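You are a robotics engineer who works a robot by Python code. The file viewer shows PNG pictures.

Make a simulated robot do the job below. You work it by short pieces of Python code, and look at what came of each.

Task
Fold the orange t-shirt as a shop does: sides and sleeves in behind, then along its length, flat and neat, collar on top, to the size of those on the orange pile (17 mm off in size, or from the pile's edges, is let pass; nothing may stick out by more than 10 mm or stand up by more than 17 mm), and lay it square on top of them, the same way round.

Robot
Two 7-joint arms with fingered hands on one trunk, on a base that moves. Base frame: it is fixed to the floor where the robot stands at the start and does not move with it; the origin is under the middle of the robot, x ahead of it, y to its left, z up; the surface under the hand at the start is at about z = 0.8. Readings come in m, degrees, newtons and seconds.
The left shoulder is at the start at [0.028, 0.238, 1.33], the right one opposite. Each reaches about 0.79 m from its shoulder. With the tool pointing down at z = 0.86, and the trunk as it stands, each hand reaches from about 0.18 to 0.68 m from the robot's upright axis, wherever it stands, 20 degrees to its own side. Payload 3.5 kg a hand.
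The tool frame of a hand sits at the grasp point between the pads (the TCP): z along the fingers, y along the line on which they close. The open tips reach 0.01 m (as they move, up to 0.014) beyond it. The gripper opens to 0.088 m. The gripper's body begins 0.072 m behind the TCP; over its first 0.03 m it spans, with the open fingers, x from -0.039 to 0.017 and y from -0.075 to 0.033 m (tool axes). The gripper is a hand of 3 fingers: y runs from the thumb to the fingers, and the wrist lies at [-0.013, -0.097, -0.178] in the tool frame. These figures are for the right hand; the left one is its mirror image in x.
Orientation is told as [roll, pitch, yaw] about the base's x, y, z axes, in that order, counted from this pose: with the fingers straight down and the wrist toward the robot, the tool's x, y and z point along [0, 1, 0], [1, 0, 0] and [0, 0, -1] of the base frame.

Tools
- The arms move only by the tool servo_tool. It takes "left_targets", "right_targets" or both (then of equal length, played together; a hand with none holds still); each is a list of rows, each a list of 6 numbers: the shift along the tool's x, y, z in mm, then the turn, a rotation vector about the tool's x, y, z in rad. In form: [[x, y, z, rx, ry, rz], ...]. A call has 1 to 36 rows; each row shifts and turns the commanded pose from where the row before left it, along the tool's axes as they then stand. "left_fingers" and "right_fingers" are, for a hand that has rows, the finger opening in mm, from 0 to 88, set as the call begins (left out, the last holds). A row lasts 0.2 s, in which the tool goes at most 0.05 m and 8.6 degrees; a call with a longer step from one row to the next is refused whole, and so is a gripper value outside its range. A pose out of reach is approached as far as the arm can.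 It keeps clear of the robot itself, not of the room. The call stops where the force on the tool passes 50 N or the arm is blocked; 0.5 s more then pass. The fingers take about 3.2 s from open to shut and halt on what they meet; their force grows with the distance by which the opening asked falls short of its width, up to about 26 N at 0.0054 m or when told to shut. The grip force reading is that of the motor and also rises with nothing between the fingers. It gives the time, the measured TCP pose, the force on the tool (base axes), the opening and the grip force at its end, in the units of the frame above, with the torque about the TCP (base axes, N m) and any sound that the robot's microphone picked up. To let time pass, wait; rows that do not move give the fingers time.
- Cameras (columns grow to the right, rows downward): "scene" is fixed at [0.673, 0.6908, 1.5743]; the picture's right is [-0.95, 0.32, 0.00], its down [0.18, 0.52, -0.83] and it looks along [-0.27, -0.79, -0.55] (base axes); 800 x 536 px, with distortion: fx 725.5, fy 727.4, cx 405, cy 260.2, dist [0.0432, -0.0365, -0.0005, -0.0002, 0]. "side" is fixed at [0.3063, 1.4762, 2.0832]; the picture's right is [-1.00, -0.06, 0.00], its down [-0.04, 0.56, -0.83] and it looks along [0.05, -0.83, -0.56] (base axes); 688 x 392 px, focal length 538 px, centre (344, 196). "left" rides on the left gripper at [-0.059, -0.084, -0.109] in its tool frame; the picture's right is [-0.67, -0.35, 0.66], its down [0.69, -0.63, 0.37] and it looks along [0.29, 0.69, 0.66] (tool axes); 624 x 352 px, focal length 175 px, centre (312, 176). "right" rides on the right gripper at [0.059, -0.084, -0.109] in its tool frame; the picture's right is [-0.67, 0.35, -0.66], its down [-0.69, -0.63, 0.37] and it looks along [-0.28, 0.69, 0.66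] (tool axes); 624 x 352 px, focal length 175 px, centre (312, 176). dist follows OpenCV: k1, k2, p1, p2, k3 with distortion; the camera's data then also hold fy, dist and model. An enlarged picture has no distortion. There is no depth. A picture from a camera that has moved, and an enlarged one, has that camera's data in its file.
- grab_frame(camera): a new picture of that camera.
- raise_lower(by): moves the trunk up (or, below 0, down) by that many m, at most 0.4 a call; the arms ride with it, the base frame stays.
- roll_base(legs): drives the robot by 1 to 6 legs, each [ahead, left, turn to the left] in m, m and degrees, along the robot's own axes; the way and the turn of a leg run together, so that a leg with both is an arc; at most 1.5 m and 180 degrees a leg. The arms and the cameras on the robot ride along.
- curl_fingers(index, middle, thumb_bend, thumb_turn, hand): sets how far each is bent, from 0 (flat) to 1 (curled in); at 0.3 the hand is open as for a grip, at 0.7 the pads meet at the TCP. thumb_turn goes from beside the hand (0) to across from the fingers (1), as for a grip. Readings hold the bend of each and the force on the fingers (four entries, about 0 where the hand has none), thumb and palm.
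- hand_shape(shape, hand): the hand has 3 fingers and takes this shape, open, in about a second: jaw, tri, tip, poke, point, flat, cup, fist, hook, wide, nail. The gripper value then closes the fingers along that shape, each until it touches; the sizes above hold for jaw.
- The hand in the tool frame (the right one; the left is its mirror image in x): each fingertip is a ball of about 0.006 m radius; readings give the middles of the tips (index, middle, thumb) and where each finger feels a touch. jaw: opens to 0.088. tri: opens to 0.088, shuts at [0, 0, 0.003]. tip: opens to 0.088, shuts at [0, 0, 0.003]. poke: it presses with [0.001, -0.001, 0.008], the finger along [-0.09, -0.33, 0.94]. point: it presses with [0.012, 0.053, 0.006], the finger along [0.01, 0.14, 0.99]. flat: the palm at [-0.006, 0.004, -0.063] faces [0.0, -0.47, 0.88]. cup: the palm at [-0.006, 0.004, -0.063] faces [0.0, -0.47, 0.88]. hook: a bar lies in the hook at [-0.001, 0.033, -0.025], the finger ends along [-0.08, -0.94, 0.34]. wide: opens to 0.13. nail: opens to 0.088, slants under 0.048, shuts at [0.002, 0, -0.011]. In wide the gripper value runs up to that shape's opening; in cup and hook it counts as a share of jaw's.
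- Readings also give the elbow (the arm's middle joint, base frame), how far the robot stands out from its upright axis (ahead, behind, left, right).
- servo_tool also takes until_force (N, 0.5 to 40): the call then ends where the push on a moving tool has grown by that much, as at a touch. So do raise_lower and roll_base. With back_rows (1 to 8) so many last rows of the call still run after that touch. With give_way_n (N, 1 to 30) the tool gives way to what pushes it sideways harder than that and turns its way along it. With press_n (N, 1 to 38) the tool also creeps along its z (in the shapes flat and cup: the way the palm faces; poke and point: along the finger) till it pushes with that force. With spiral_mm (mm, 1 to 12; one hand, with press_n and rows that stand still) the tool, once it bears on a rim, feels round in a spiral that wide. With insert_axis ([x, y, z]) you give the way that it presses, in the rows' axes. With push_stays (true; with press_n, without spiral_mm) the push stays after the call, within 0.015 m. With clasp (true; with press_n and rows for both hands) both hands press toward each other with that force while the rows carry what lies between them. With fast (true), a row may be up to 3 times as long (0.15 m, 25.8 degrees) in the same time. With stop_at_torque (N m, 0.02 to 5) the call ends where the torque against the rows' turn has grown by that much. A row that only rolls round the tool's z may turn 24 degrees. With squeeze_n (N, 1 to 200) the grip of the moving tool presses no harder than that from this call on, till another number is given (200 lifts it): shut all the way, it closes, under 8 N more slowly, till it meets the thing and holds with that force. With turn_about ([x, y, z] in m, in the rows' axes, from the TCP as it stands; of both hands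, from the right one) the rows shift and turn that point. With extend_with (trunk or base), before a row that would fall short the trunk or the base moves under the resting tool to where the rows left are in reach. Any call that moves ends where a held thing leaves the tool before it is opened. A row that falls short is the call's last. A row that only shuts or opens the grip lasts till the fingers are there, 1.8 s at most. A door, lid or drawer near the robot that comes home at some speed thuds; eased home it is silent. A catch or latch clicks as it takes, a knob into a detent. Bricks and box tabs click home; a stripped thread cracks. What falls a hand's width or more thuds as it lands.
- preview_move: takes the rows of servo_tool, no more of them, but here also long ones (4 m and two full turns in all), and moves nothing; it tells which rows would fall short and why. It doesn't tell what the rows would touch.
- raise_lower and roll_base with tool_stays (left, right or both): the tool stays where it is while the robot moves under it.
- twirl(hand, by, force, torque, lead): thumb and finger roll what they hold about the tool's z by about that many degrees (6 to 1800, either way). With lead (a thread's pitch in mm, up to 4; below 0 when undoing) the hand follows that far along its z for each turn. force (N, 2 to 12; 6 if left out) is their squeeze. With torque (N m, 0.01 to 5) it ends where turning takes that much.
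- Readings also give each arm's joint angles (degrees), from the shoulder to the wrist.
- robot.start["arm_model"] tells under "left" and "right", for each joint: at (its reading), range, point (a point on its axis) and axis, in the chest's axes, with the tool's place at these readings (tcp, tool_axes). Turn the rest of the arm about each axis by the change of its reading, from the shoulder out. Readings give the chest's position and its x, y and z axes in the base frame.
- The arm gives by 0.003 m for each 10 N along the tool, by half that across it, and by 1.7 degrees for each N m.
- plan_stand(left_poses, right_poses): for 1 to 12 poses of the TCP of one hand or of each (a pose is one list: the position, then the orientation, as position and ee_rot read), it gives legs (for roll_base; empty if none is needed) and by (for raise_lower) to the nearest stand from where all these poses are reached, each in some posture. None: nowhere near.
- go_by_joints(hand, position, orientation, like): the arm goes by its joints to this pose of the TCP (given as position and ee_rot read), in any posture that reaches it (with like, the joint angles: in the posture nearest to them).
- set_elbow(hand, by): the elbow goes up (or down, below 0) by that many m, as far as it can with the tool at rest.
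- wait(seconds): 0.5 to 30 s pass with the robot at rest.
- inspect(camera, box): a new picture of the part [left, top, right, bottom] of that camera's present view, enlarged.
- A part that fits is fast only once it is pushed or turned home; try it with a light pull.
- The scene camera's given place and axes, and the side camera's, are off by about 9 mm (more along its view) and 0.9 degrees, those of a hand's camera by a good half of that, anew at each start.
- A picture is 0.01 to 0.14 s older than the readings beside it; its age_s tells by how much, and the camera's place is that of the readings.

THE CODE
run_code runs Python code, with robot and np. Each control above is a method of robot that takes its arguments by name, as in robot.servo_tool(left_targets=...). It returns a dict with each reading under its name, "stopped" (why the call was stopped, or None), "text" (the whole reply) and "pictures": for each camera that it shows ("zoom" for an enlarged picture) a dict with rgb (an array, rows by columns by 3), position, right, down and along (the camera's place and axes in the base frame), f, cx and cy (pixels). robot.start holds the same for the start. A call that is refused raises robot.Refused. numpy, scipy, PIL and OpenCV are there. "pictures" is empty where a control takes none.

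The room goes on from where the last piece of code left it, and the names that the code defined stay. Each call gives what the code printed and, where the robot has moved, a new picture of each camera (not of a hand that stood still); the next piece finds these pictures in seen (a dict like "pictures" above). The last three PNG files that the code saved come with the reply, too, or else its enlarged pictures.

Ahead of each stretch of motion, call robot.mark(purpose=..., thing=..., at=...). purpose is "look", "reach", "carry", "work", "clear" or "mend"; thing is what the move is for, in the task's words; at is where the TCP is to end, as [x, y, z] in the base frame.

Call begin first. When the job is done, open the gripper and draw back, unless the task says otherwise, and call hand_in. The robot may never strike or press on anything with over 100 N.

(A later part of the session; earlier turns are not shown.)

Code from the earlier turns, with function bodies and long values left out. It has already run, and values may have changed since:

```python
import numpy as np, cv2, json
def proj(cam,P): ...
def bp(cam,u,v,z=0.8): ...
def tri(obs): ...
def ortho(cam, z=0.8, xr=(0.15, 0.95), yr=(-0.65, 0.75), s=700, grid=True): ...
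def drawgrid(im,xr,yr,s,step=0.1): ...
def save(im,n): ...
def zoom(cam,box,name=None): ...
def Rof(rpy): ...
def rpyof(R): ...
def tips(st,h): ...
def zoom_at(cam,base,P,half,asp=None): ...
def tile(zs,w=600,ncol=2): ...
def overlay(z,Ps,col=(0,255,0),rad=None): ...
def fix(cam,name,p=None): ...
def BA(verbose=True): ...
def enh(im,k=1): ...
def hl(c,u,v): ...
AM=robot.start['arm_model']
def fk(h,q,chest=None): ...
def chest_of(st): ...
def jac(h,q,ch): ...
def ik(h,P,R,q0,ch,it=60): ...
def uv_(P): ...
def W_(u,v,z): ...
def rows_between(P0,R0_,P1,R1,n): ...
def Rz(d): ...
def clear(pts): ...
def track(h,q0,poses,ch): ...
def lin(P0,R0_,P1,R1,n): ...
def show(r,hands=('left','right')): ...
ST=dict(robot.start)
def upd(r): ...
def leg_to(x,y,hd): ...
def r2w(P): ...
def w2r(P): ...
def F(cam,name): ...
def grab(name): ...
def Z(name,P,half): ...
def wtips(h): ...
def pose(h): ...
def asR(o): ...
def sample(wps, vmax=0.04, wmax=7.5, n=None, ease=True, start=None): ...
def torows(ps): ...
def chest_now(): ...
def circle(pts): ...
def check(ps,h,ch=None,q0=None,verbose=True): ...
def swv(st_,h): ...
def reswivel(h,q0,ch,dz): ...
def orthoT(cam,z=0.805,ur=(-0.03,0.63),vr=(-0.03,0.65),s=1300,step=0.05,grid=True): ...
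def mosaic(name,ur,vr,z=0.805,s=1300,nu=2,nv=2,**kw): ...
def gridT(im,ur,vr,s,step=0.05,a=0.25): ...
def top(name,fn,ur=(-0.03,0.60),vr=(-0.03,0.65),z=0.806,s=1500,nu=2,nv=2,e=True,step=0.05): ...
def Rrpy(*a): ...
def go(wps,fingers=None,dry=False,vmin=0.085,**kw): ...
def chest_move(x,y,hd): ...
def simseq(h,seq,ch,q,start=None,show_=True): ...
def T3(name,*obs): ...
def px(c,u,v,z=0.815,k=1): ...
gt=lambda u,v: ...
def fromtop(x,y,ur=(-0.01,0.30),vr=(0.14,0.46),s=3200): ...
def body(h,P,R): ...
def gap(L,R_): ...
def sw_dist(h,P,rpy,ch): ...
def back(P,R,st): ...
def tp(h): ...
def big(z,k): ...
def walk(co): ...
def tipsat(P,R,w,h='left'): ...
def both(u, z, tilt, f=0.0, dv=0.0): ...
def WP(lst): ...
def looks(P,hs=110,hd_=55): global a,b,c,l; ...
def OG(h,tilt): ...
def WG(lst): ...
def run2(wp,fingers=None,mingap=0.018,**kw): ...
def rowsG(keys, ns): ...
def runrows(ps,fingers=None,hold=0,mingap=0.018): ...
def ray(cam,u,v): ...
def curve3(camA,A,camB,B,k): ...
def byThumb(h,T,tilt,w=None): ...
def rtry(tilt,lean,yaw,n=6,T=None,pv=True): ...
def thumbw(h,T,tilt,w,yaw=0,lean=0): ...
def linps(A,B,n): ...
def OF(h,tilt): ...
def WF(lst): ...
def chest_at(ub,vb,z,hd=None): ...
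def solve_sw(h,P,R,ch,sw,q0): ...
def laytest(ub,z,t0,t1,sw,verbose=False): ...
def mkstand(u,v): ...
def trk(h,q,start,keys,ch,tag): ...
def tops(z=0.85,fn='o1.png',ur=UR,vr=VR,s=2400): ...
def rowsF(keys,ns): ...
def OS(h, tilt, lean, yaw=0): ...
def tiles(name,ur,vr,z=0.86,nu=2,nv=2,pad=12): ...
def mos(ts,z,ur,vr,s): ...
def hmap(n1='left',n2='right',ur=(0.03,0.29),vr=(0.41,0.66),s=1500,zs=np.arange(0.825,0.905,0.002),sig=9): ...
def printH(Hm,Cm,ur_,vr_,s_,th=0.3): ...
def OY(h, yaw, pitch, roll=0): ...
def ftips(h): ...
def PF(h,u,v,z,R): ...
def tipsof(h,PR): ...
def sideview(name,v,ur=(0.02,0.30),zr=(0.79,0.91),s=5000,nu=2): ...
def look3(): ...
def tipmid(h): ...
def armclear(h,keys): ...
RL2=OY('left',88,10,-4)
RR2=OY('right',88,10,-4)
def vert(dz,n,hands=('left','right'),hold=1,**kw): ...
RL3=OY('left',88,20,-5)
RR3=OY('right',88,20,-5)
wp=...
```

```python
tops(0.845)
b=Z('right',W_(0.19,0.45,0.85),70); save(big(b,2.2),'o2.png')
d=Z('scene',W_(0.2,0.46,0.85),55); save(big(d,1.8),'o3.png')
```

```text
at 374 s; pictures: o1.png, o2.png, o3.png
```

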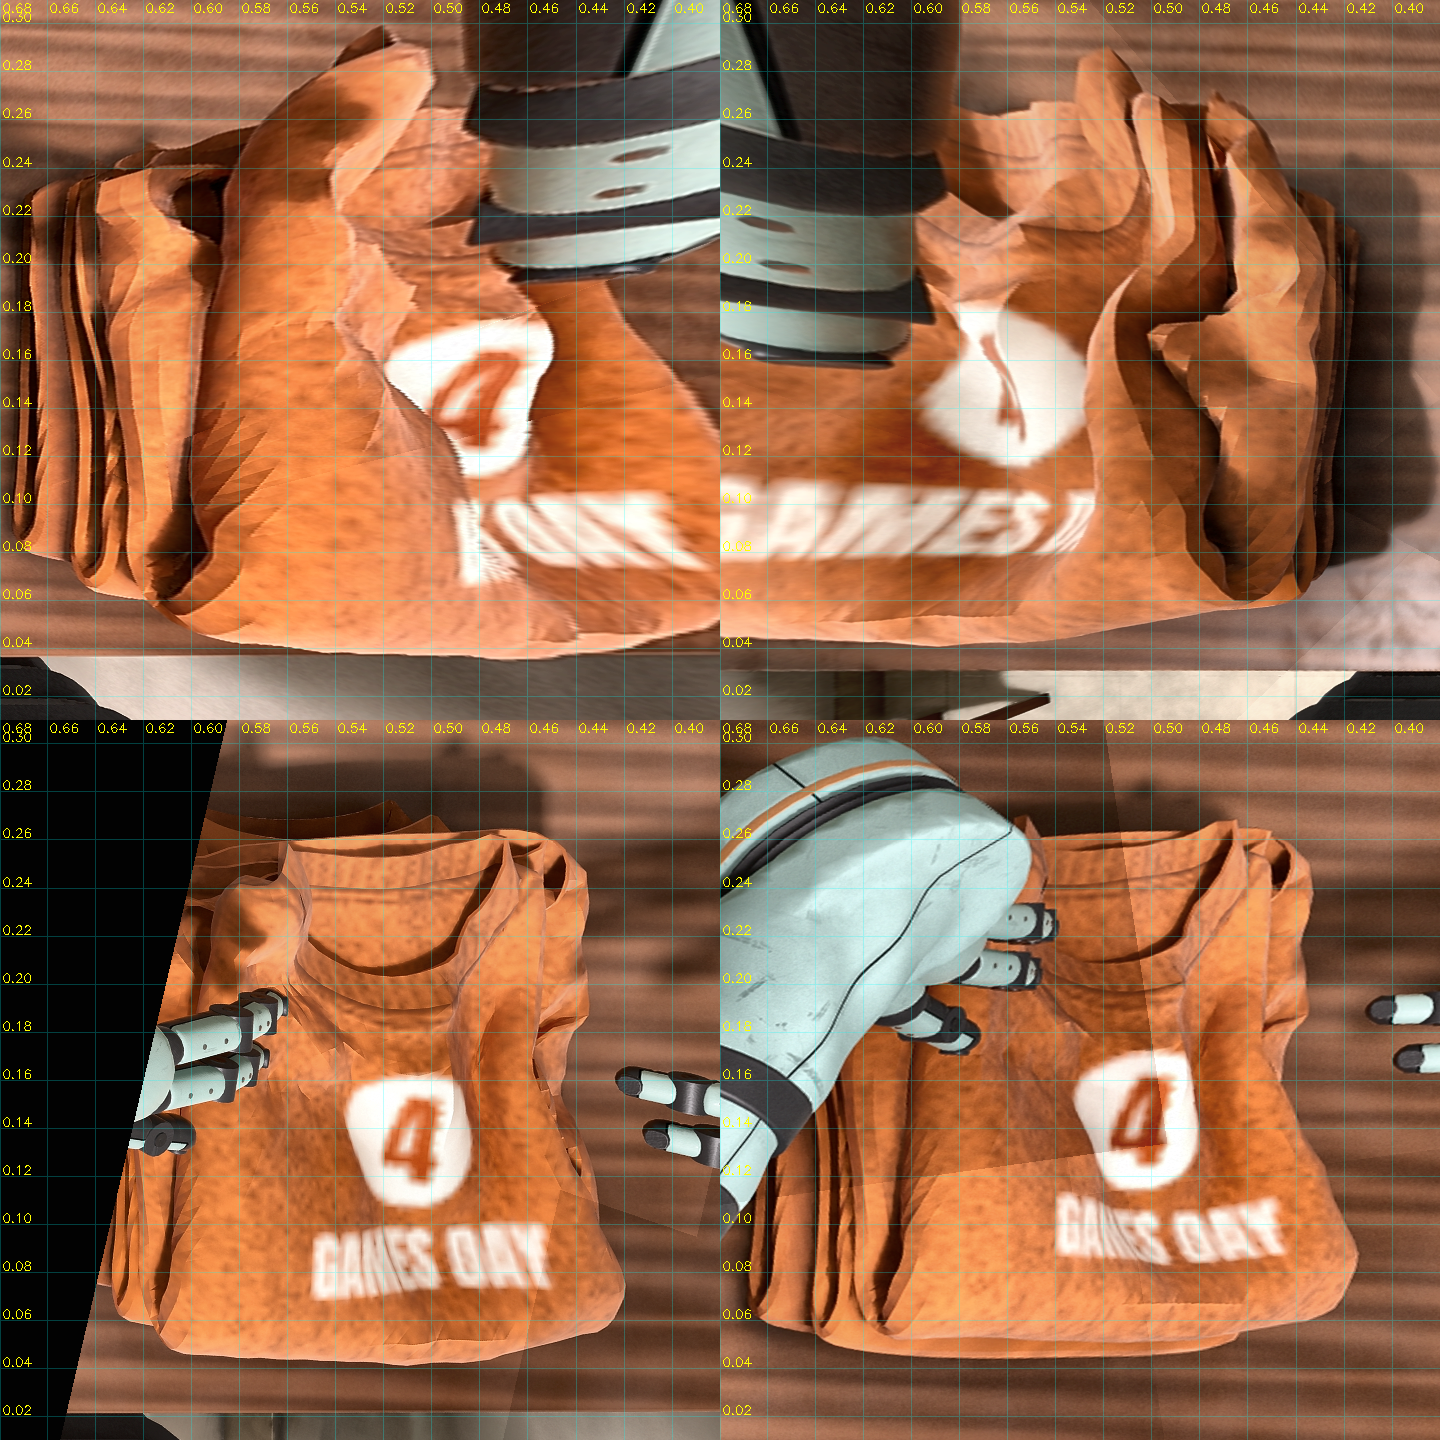

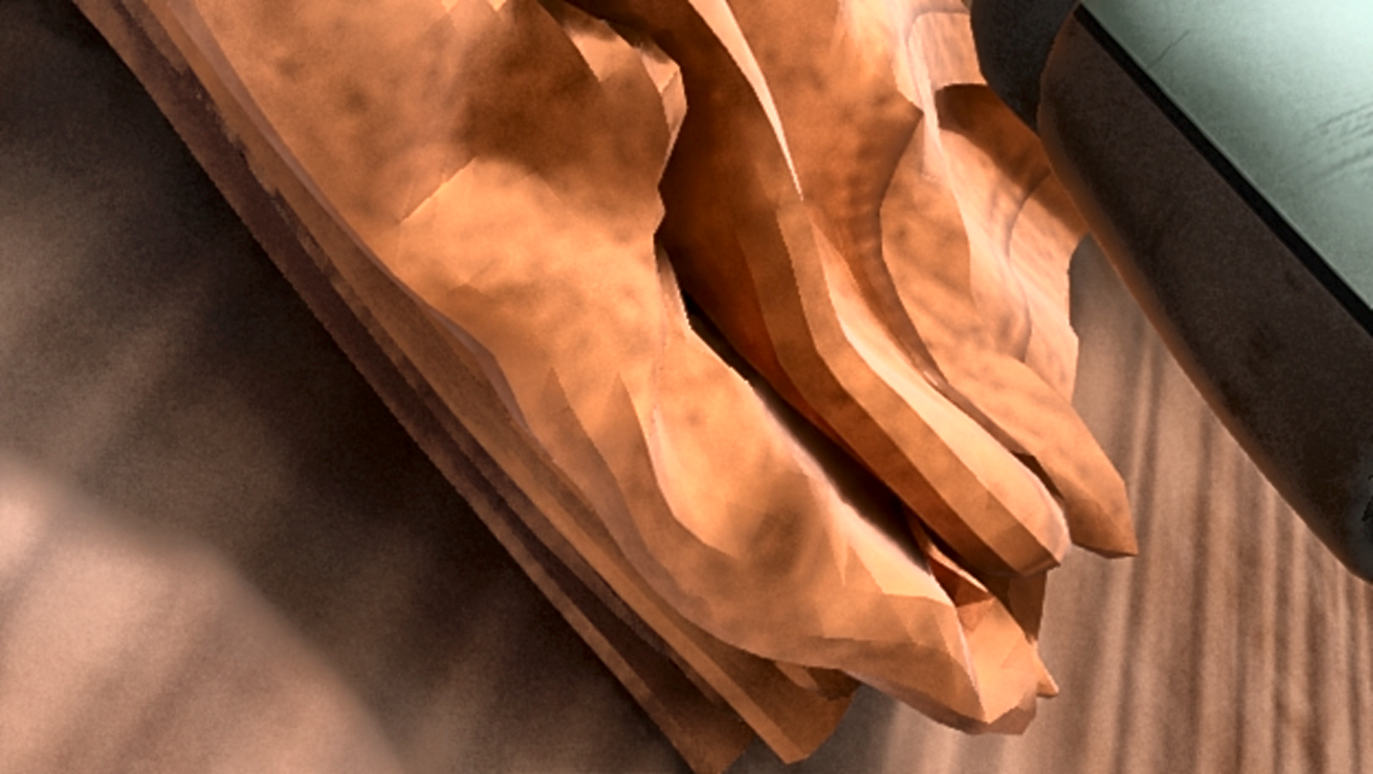

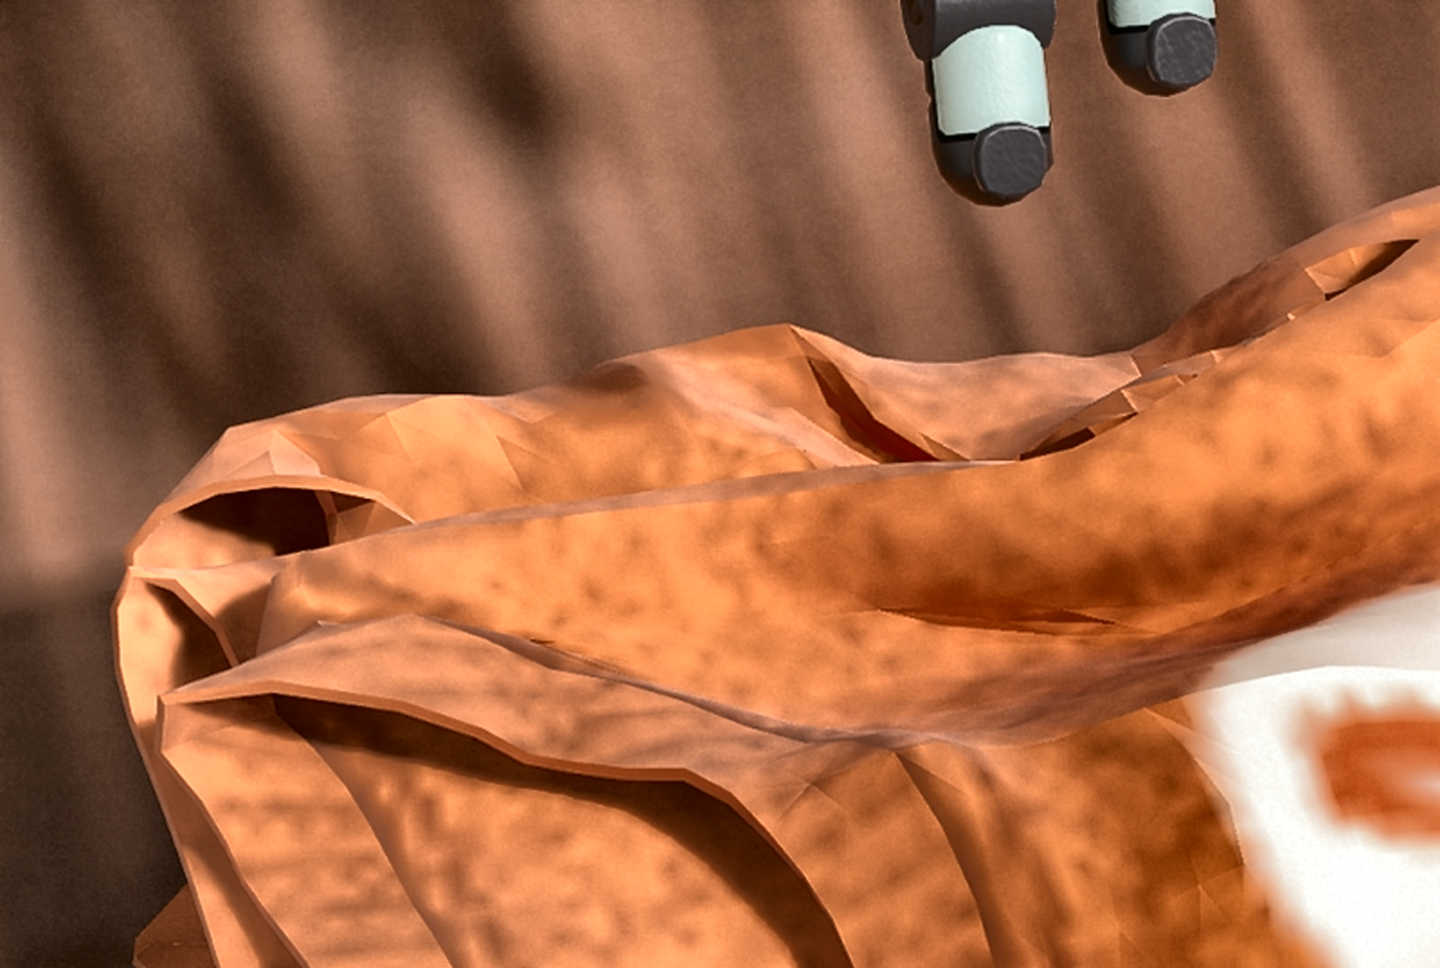

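```python
robot.mark(purpose='work',thing='sides of the lower half of the orange t-shirt (tuck in)',at=PF('right',0.21,0.458,0.835,RR2)[0].round(3).tolist())
RLm=OY('left',88,14,-4); RRm=OY('right',88,14,-4)
wp={'left':[PF('left',0.175,0.648,0.888,RL3),PF('left',0.158,0.647,0.862,RLm),PF('left',0.158,0.635,0.853,RLm),PF('left',0.158,0.622,0.848,RL2),PF('left',0.158,0.618,0.838,RL2)],
    'right':[PF('right',0.188,0.432,0.885,RR3),PF('right',0.196,0.425,0.859,RRm),PF('right',0.2,0.438,0.849,RRm),PF('right',0.208,0.455,0.843,RR2),PF('right',0.21,0.459,0.833,RR2)]}
r=run2(wp,vmax=0.008,wmax=4)
print(tp('left'),tp('right'))
look3()
```

```text
right rows 19 maxerr 0.0002 end q [  35.   15.    3.   68.  103. -107.  -52.] elbow [ 0.134 -0.125  0.929] min elbow v 0.187 worst-case v 0.079 swivel end 16
left rows 19 maxerr 0.0001 end q [ 30.  39. -26.  83. 119. -79. -56.] elbow [0.161 0.579 0.959] min elbow v 0.937 worst-case v 0.622 swivel end -54
gap 0.25 every row is in reach
t 378.2 stopped None base [-0.0706, 0.1899, -4.8] chest [-0.0627, 0.1894, 1.172]
left [0.4059, 0.3123, 0.7948] [4.3, -17.7, -95.3] F [2.3, -0.3, 3.2] w 0.0806 g 0.2 ff [0.0, 0.0, 0.0, 0.0, 0.0, 0.0] q [29.6, 39.8, -26.3, 84.2, 119.2, -79.1, -56.0] el [0.157, 0.58, 0.961] el_v 0.938
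right [0.43, -0.0, 0.7926] [-4.4, -17.8, 84.8] F [-0.9, 0.2, 1.3] w 0.0806 g 0.1 ff [0.0, 0.0, 0.0, 0.0, 0.1, 0.0] q [34.4, 15.6, 2.0, 69.8, 103.1, -106.7, -50.9] el [0.126, -0.129, 0.926] el_v 0.229
   left joints allow a turn about the tool's z of : [190.0, -140.0]
   right joints allow a turn about the tool's z of : [90.0, -180.0]
   stops so far : 1
[[0.148, 0.623, 0.8391], [0.1678, 0.6147, 0.8381], [0.1226, 0.6607, 0.8433]] [[0.1995, 0.4558, 0.8359], [0.2191, 0.4641, 0.8364], [0.1735, 0.4189, 0.8407]]
at 379 s; pictures: scene, right, left, side, o1.png, o2.png, o3.png
```

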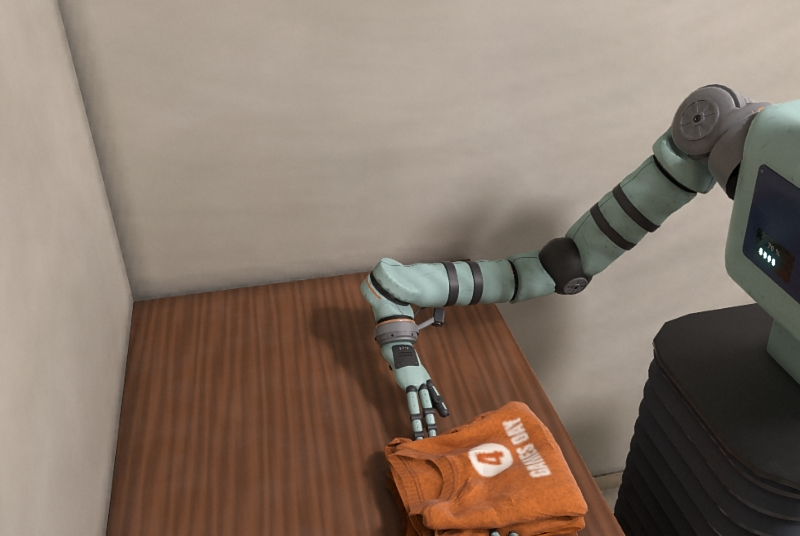

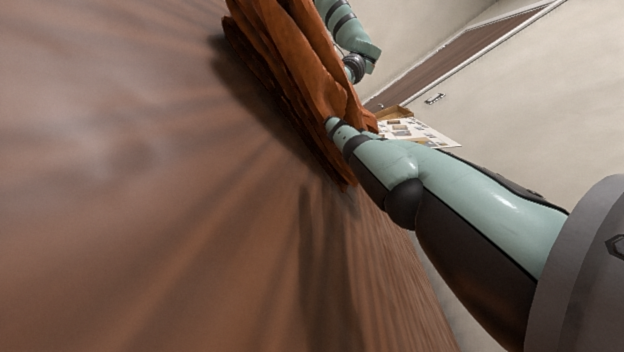

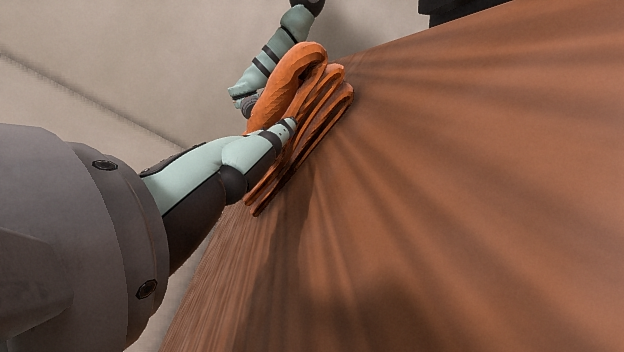

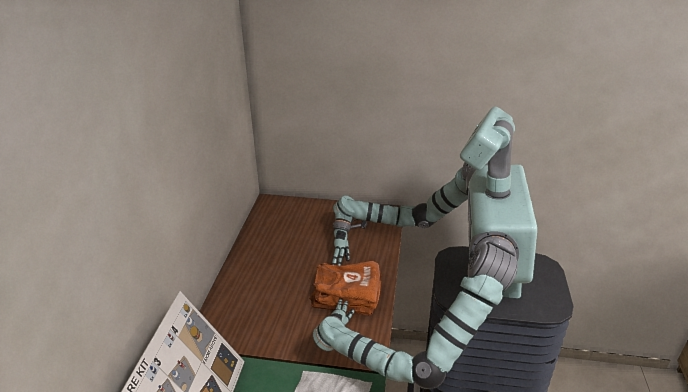

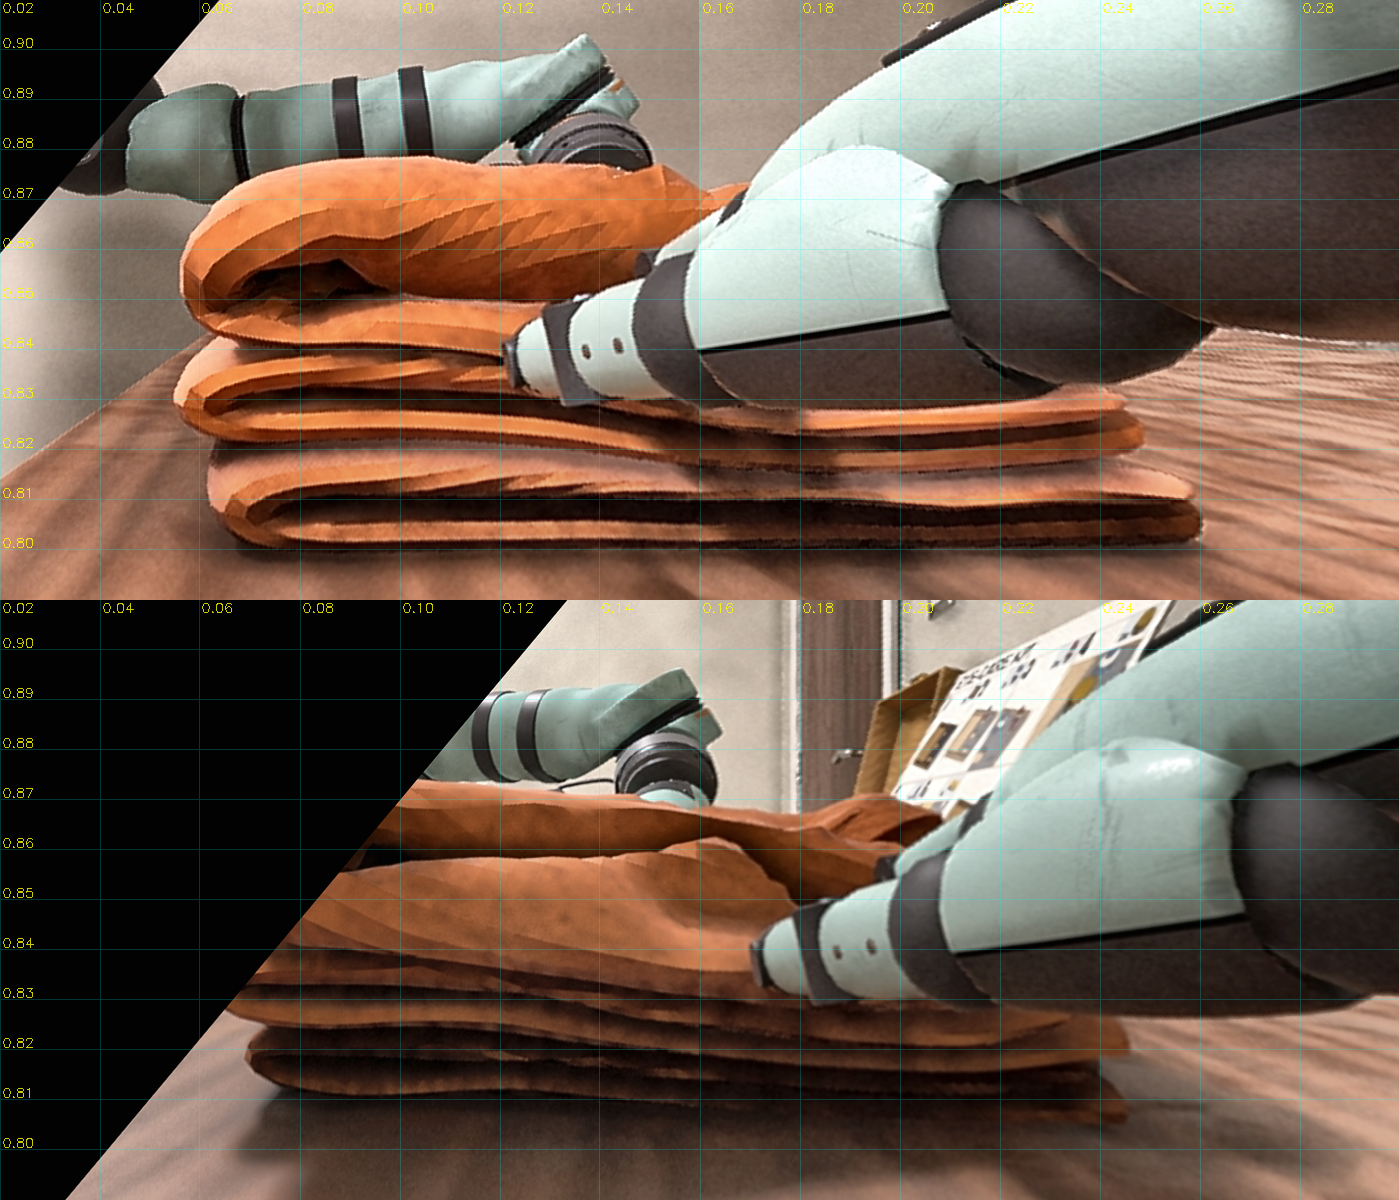

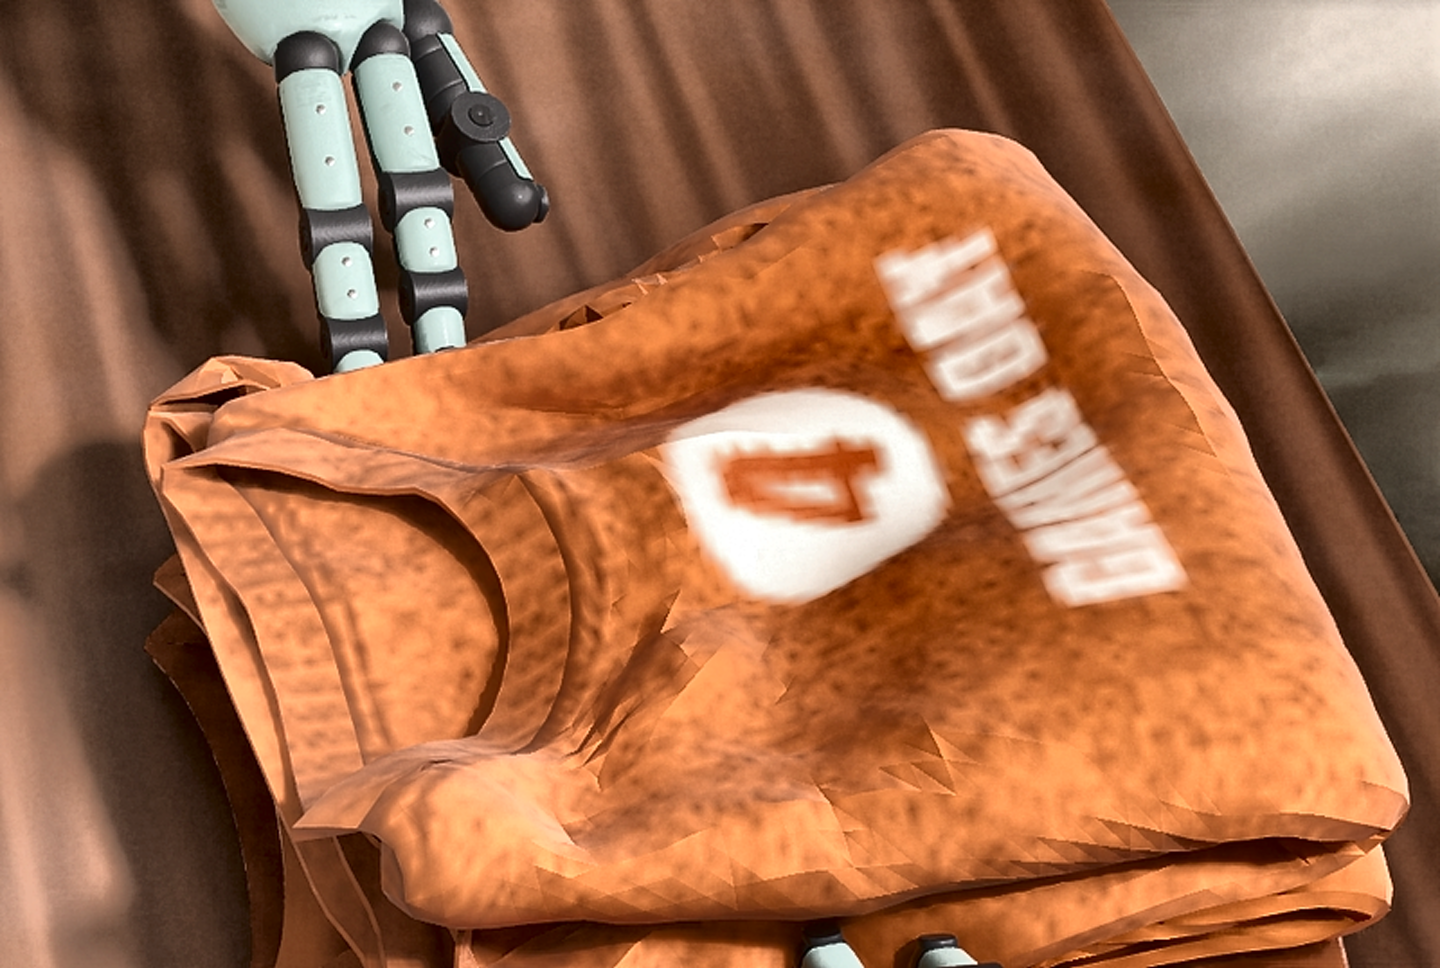

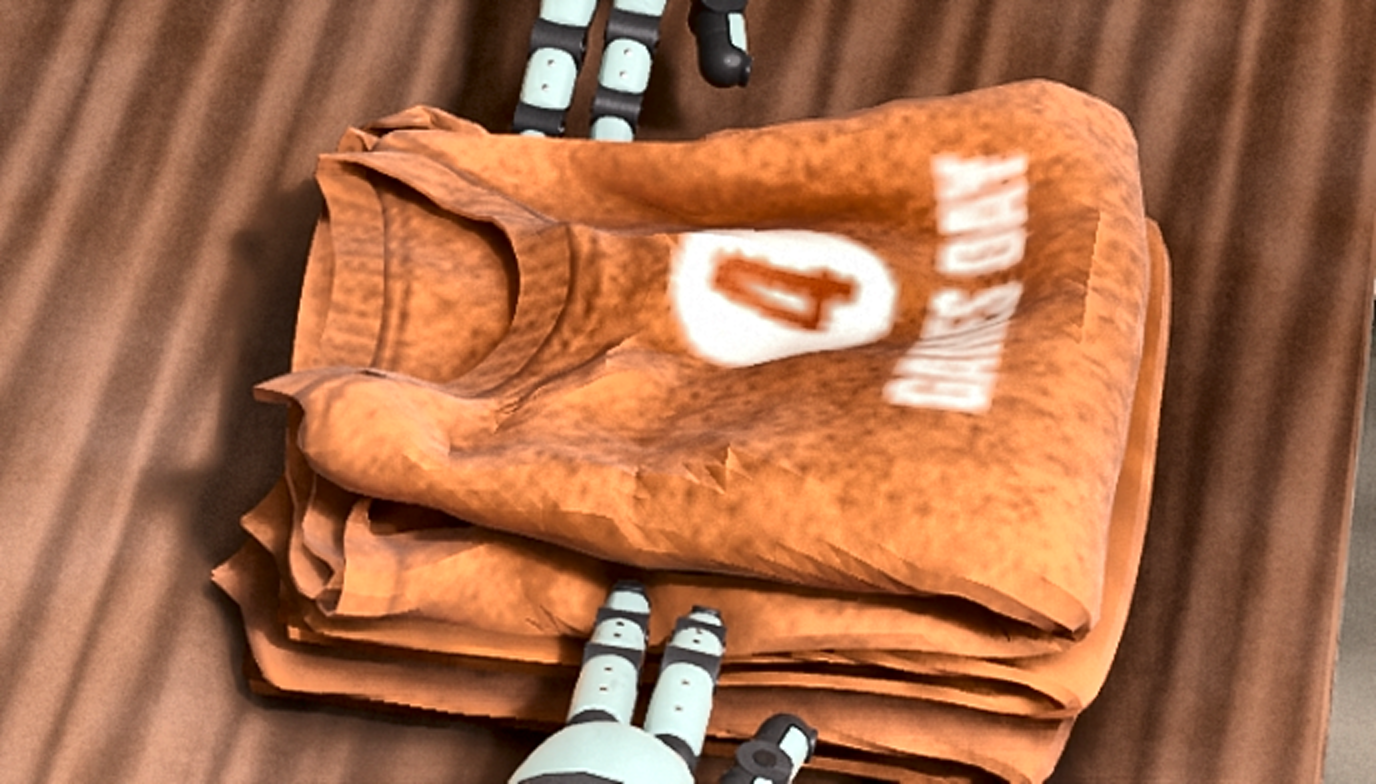

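```python
RL4=OY('left',88,5,-3); RR4=OY('right',88,5,-3)
armclear('left',[PF('left',0.225,0.57,0.835,RL4)]); armclear('right',[PF('right',0.17,0.49,0.835,RR4)])
armclear('left',[PF('left',0.085,0.555,0.835,RL4)]); armclear('right',[PF('right',0.085,0.51,0.835,RR4)])
robot.mark(purpose='work',thing='top of the folded orange t-shirt (smooth outward and press flat)',at=PF('right',0.172,0.485,0.84,RR4)[0].round(3).tolist())
wp={'left':[PF('left',0.158,0.620,0.858,RL2),PF('left',0.162,0.629,0.874,RL2),PF('left',0.185,0.622,0.902,RL2),PF('left',0.222,0.575,0.903,RL4)],
    'right':[PF('right',0.21,0.458,0.853,RR2),PF('right',0.208,0.45,0.87,RR2),PF('right',0.195,0.462,0.896,RR2),PF('right',0.172,0.503,0.893,RR4)]}
r=run2(wp,vmax=0.014,wmax=4)
print(tp('left'),tp('right'))
look3()
```

```text
left q [ 43.  27. -27.  58. 123. -81. -65.] err 0.0000 lim 41 [[np.float64(-0.04661332681743846), np.float64(0.8668457549179163), np.float64(0.966)], [np.float64(0.04313499950093296), np.float64(0.8577142751450232), np.float64(0.933)], [np.float64(0.22741595801013184), np.float64(0.799771024391001), np.float64(0.912)], [np.float64(0.2303383685389043), np.float64(0.7522898112440821), np.float64(0.884)]]
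   cam [0.154 0.768] 0.855 tips [[0.216, 0.574, 0.836], [0.236, 0.566, 0.835], [0.19, 0.612, 0.837]]
right q [  27.   12.    1.   78.  104. -105.  -49.] err 0.0002 lim 35 [[np.float64(-0.11504387492309608), np.float64(0.24390698253532997), np.float64(0.903)], [np.float64(-0.020322843651162183), np.float64(0.2456955701523293), np.float64(0.888)], [np.float64(0.171523561984791), np.float64(0.26129657430447406), np.float64(0.914)], [np.float64(0.17451792860419585), np.float64(0.30889637192511127), np.float64(0.887)]]
   cam [0.098 0.293] 0.858 tips [[0.16, 0.487, 0.838], [0.179, 0.495, 0.839], [0.134, 0.449, 0.84]]
left q [ 19.  36. -29.  98. 110. -70. -52.] err 0.0000 lim 46 [[np.float64(-0.16037524810531864), np.float64(0.9292845736575592), np.float64(0.928)], [np.float64(-0.07420451408687656), np.float64(0.8927325039899449), np.float64(0.907)], [np.float64(0.0874226202214531), np.float64(0.784783458805016), np.float64(0.912)], [np.float64(0.09035769299639675), np.float64(0.7372961283575464), np.float64(0.884)]]
   cam [0.014 0.753] 0.855 tips [[0.076, 0.559, 0.836], [0.096, 0.551, 0.835], [0.05, 0.597, 0.837]]
right q [  12.   10.   -3.   99.  102. -105.  -43.] err 0.0000 lim 33 [[np.float64(-0.19589755671675782), np.float64(0.24531415930065906), np.float64(0.876)], [np.float64(-0.10051215531692223), np.float64(0.2540049862888887), np.float64(0.869)], [np.float64(0.08652681343602564), np.float64(0.2812904898847152), np.float64(0.914)], [np.float64(0.08951509616048636), np.float64(0.3288968645613011), np.float64(0.887)]]
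   cam [0.013 0.313] 0.858 tips [[0.075, 0.507, 0.838], [0.094, 0.515, 0.839], [0.049, 0.469, 0.84]]
right rows 12 maxerr 0.0002 end q [  29.   14.   -1.   87.  107. -107.  -37.] elbow [ 0.106 -0.119  0.91 ] min elbow v 0.212 worst-case v 0.095 swivel end 16
left rows 12 maxerr 0.0002 end q [ 43.  34. -27.  72. 124. -82. -53.] elbow [0.221 0.535 0.983] min elbow v 0.899 worst-case v 0.632 swivel end -50
gap 0.175 every row is in reach
t 381.7 stopped None base [-0.0706, 0.1899, -4.8] chest [-0.0624, 0.1892, 1.1727]
left [0.4652, 0.2587, 0.8527] [2.9, -22.7, -94.1] F [1.2, 1.0, 2.5] w 0.0806 g 0.1 ff [0.0, 0.0, 0.1, 0.0, 0.0, 0.1] q [43.0, 34.1, -27.4, 72.8, 124.1, -81.4, -52.2] el [0.216, 0.535, 0.984] el_v 0.898
right [0.3965, 0.0508, 0.8456] [-3.0, -22.9, 84.6] F [0.1, 0.1, -0.4] w 0.0806 g 0.1 ff [0.0, 0.0, 0.0, 0.0, 0.0, 0.1] q [29.3, 13.2, -0.3, 87.2, 107.0, -108.6, -36.5] el [0.102, -0.118, 0.91] el_v 0.237
   left joints allow a turn about the tool's z of : [180.0, -180.0]
   right joints allow a turn about the tool's z of : [80.0, -190.0]
   stops so far : 1
[[0.2137, 0.5787, 0.9033], [0.2332, 0.5712, 0.9019], [0.1879, 0.6164, 0.9047]] [[0.1624, 0.4994, 0.8953], [0.1823, 0.5086, 0.897], [0.1367, 0.462, 0.8974]]
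at 382 s; pictures: scene, right, left, side, o1.png, o2.png, o3.png
```

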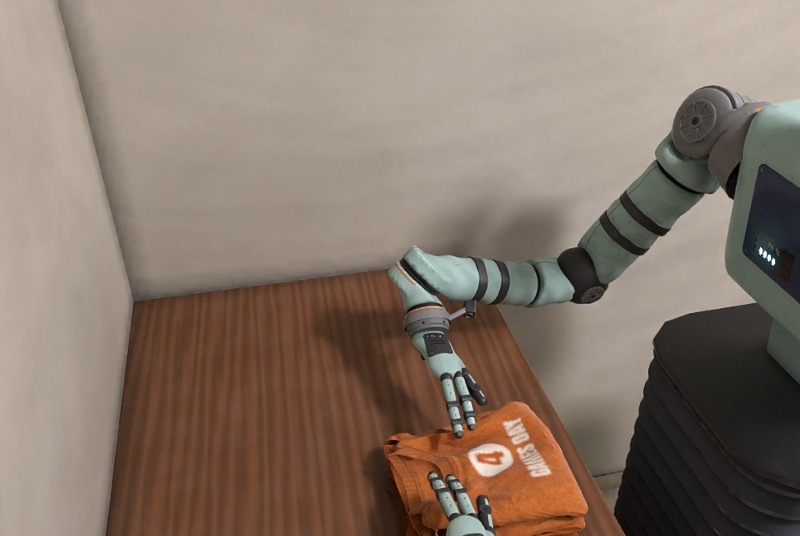

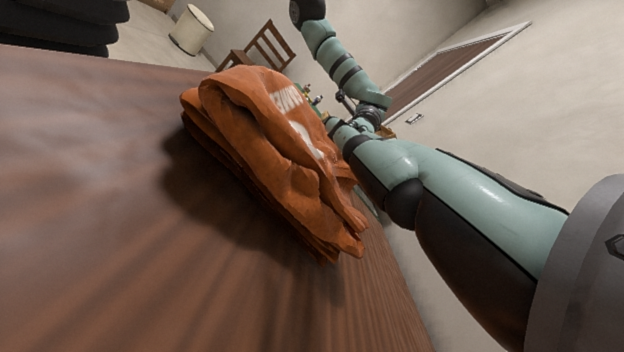

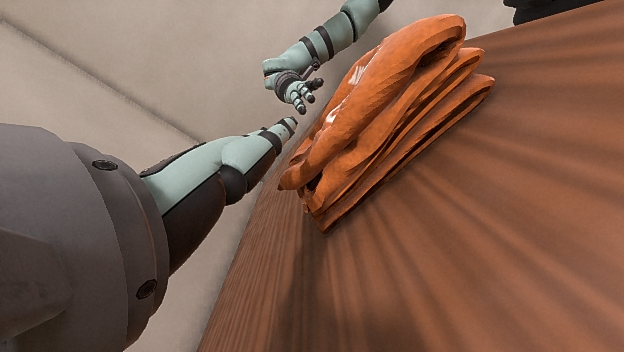

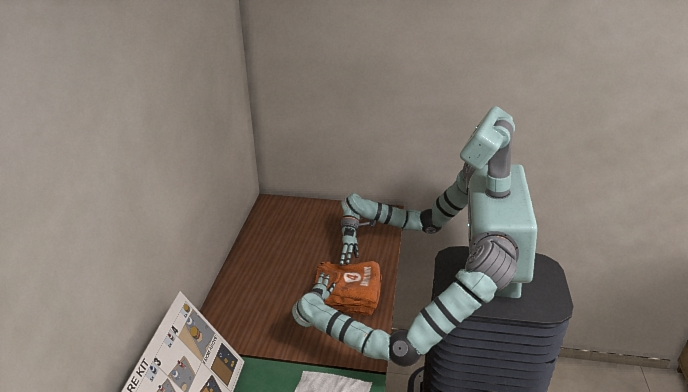

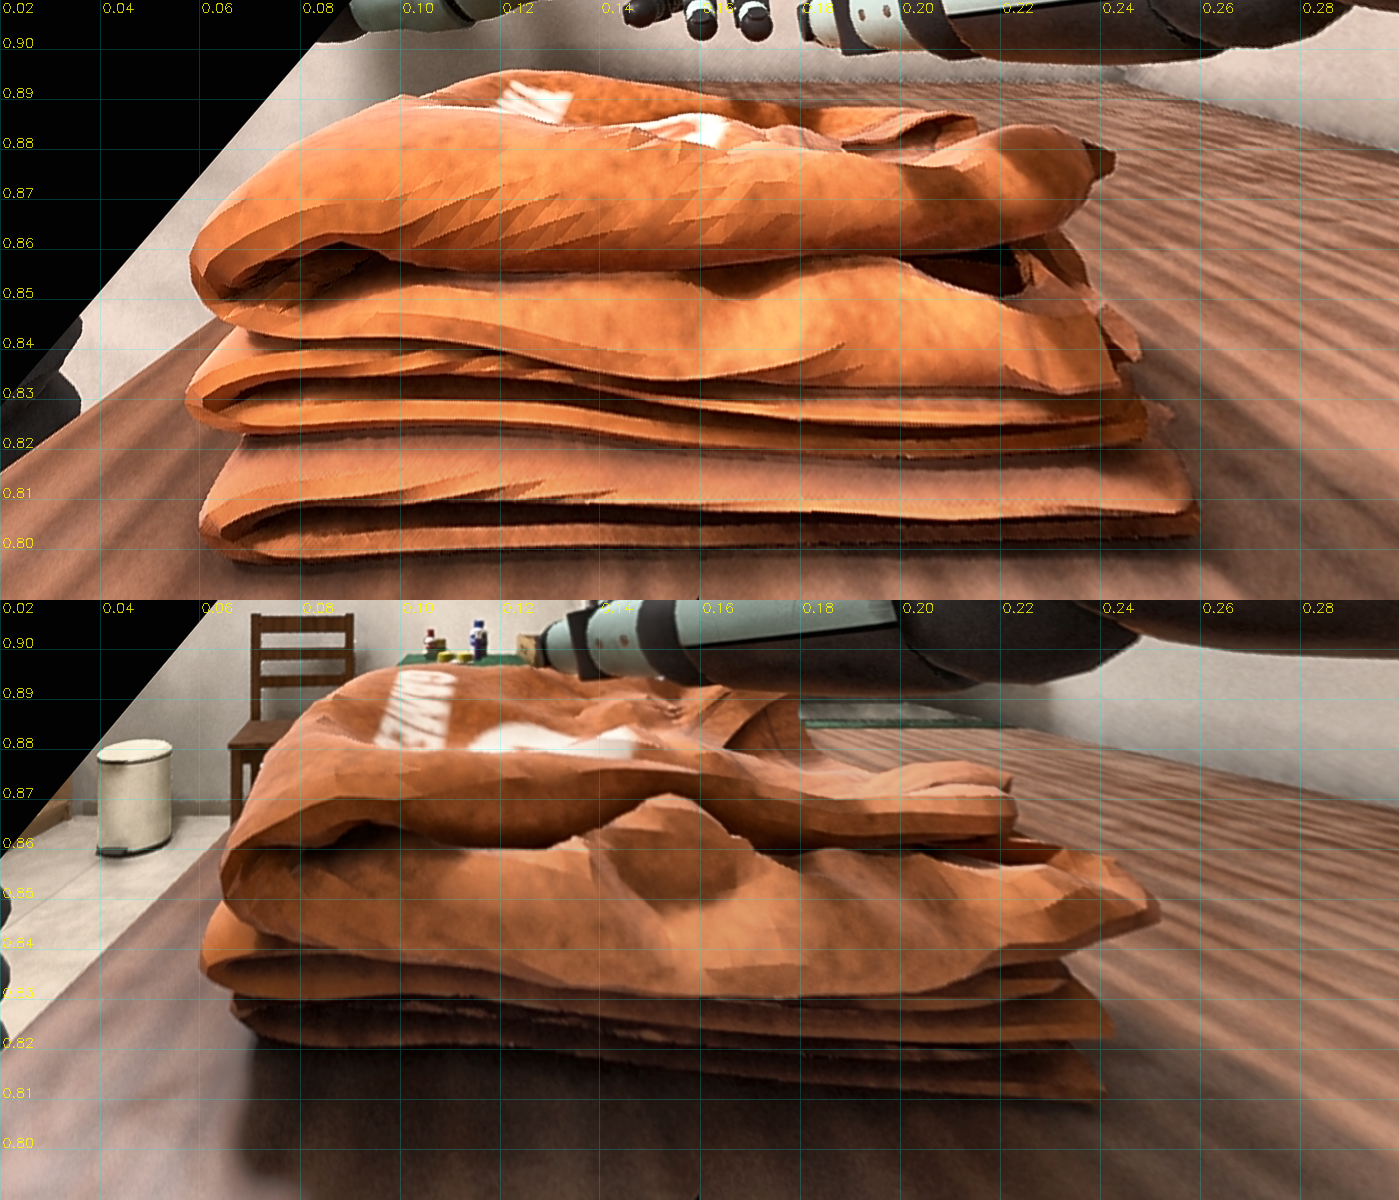

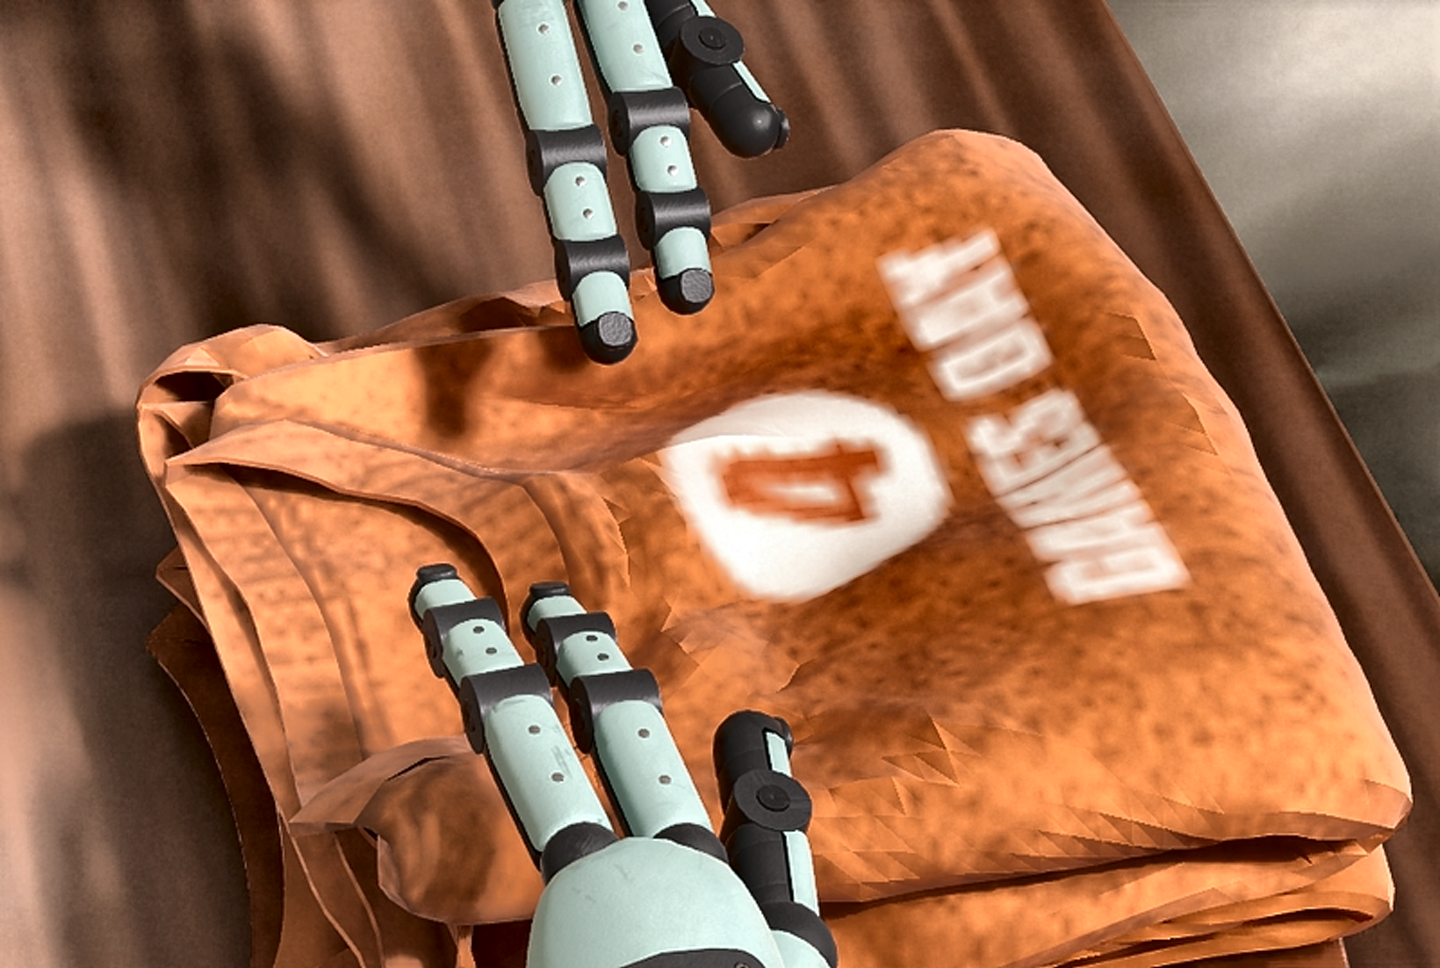

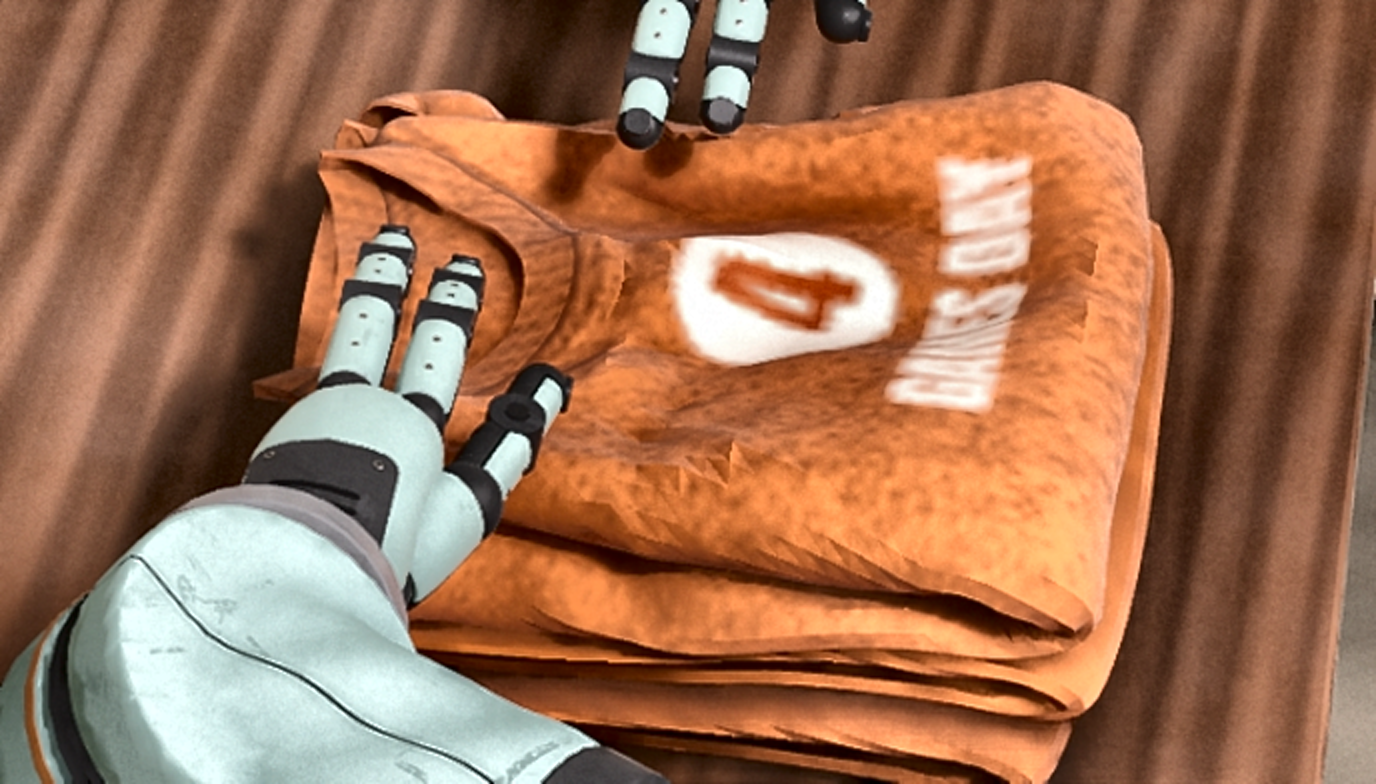

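```python
FT={'left':np.array([[-0.0099,0.0811,-0.0203],[0.0083,0.0887,-0.0163],[-0.0341,0.0466,-0.0387]]),'right':np.array([[0.0093,0.0792,-0.018],[-0.0092,0.0863,-0.014],[0.0384,0.0446,-0.0381]])}
print(ftips('left'),ftips('right'))
def armclear(h,keys):
    cur=pose(h); seq=[]
    for k_ in keys: seq+=linps(cur,k_,5)[1:]; cur=k_
    o=track(h,ST[h+'_joint angles'],seq,chest_now()); rg=np.array(AM[h]['range']); Q=np.array([x[0] for x in o])
    pts=o[-1][2]; print(h,'q',Q[-1].round(),'err %.4f lim %.0f'%(max(x[1] for x in o),np.minimum(Q-rg[:,0],rg[:,1]-Q).min()),[np.round(list(uv_(p_))+[p_[2]],3).tolist() for p_ in pts[3:7]])
    P,R=keys[-1]; sx=1 if h=='right' else -1; c_=P+R@np.array([0.065*sx,-0.09,-0.118]); print('   cam',uv_(c_),round(c_[2],3),'tips',tipsof(h,keys[-1]))
for yw_,pi_,ro_ in ((42,12,-10),(50,12,-10),(58,12,-10)):
    armclear('right',[PF('right',0.19,0.476,0.836,OY('right',yw_,pi_,ro_))]); armclear('left',[PF('left',0.205,0.595,0.838,OY('left',yw_,pi_,ro_))])
```

```text
[[-0.01   0.081 -0.021]
 [ 0.009  0.088 -0.016]
 [-0.034  0.047 -0.039]] [[ 0.01   0.081 -0.02 ]
 [-0.01   0.09  -0.017]
 [ 0.035  0.047 -0.038]]
right q [  3.  -7.  -1. 114.  47. -79. -28.] err 0.0001 lim 16 [[-0.247, 0.328, 0.869], [-0.152, 0.331, 0.875], [0.03, 0.329, 0.943], [0.066, 0.356, 0.911]]
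   cam [0.    0.393] 0.875 tips [[0.181, 0.481, 0.838], [0.201, 0.474, 0.841], [0.136, 0.474, 0.842]]
left q [ 14.  30. -26. 112.  45. -57.   4.] err 0.0001 lim 32 [[-0.189, 0.906, 0.906], [-0.105, 0.86, 0.902], [0.045, 0.744, 0.943], [0.08, 0.717, 0.91]]
   cam [0.015 0.68 ] 0.875 tips [[0.195, 0.592, 0.838], [0.215, 0.6, 0.838], [0.151, 0.6, 0.841]]
right q [  7.  -2.   1. 110.  58. -84. -31.] err 0.0000 lim 21 [[-0.225, 0.304, 0.869], [-0.129, 0.306, 0.874], [0.052, 0.308, 0.943], [0.084, 0.339, 0.911]]
   cam [0.013 0.368] 0.875 tips [[0.18, 0.48, 0.838], [0.201, 0.476, 0.841], [0.137, 0.466, 0.842]]
left q [ 18.  35. -28. 108.  58. -53.  -8.] err 0.0001 lim 36 [[-0.169, 0.927, 0.925], [-0.084, 0.883, 0.915], [0.067, 0.765, 0.943], [0.099, 0.733, 0.91]]
   cam [0.029 0.705] 0.875 tips [[0.195, 0.593, 0.838], [0.215, 0.599, 0.838], [0.152, 0.607, 0.841]]
right q [ 12.   2.   2. 106.  68. -88. -35.] err 0.0000 lim 25 [[-0.201, 0.283, 0.872], [-0.105, 0.285, 0.876], [0.077, 0.291, 0.943], [0.104, 0.326, 0.911]]
   cam [0.03  0.344] 0.875 tips [[0.179, 0.479, 0.838], [0.201, 0.477, 0.841], [0.139, 0.459, 0.842]]
left q [ 22.  38. -29. 102.  73. -52. -22.] err 0.0000 lim 42 [[-0.149, 0.938, 0.939], [-0.063, 0.898, 0.926], [0.092, 0.782, 0.943], [0.119, 0.747, 0.91]]
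   cam [0.046 0.729] 0.875 tips [[0.195, 0.594, 0.838], [0.216, 0.597, 0.838], [0.154, 0.615, 0.841]]
at 382 s; pictures: none, as the robot has not moved
```

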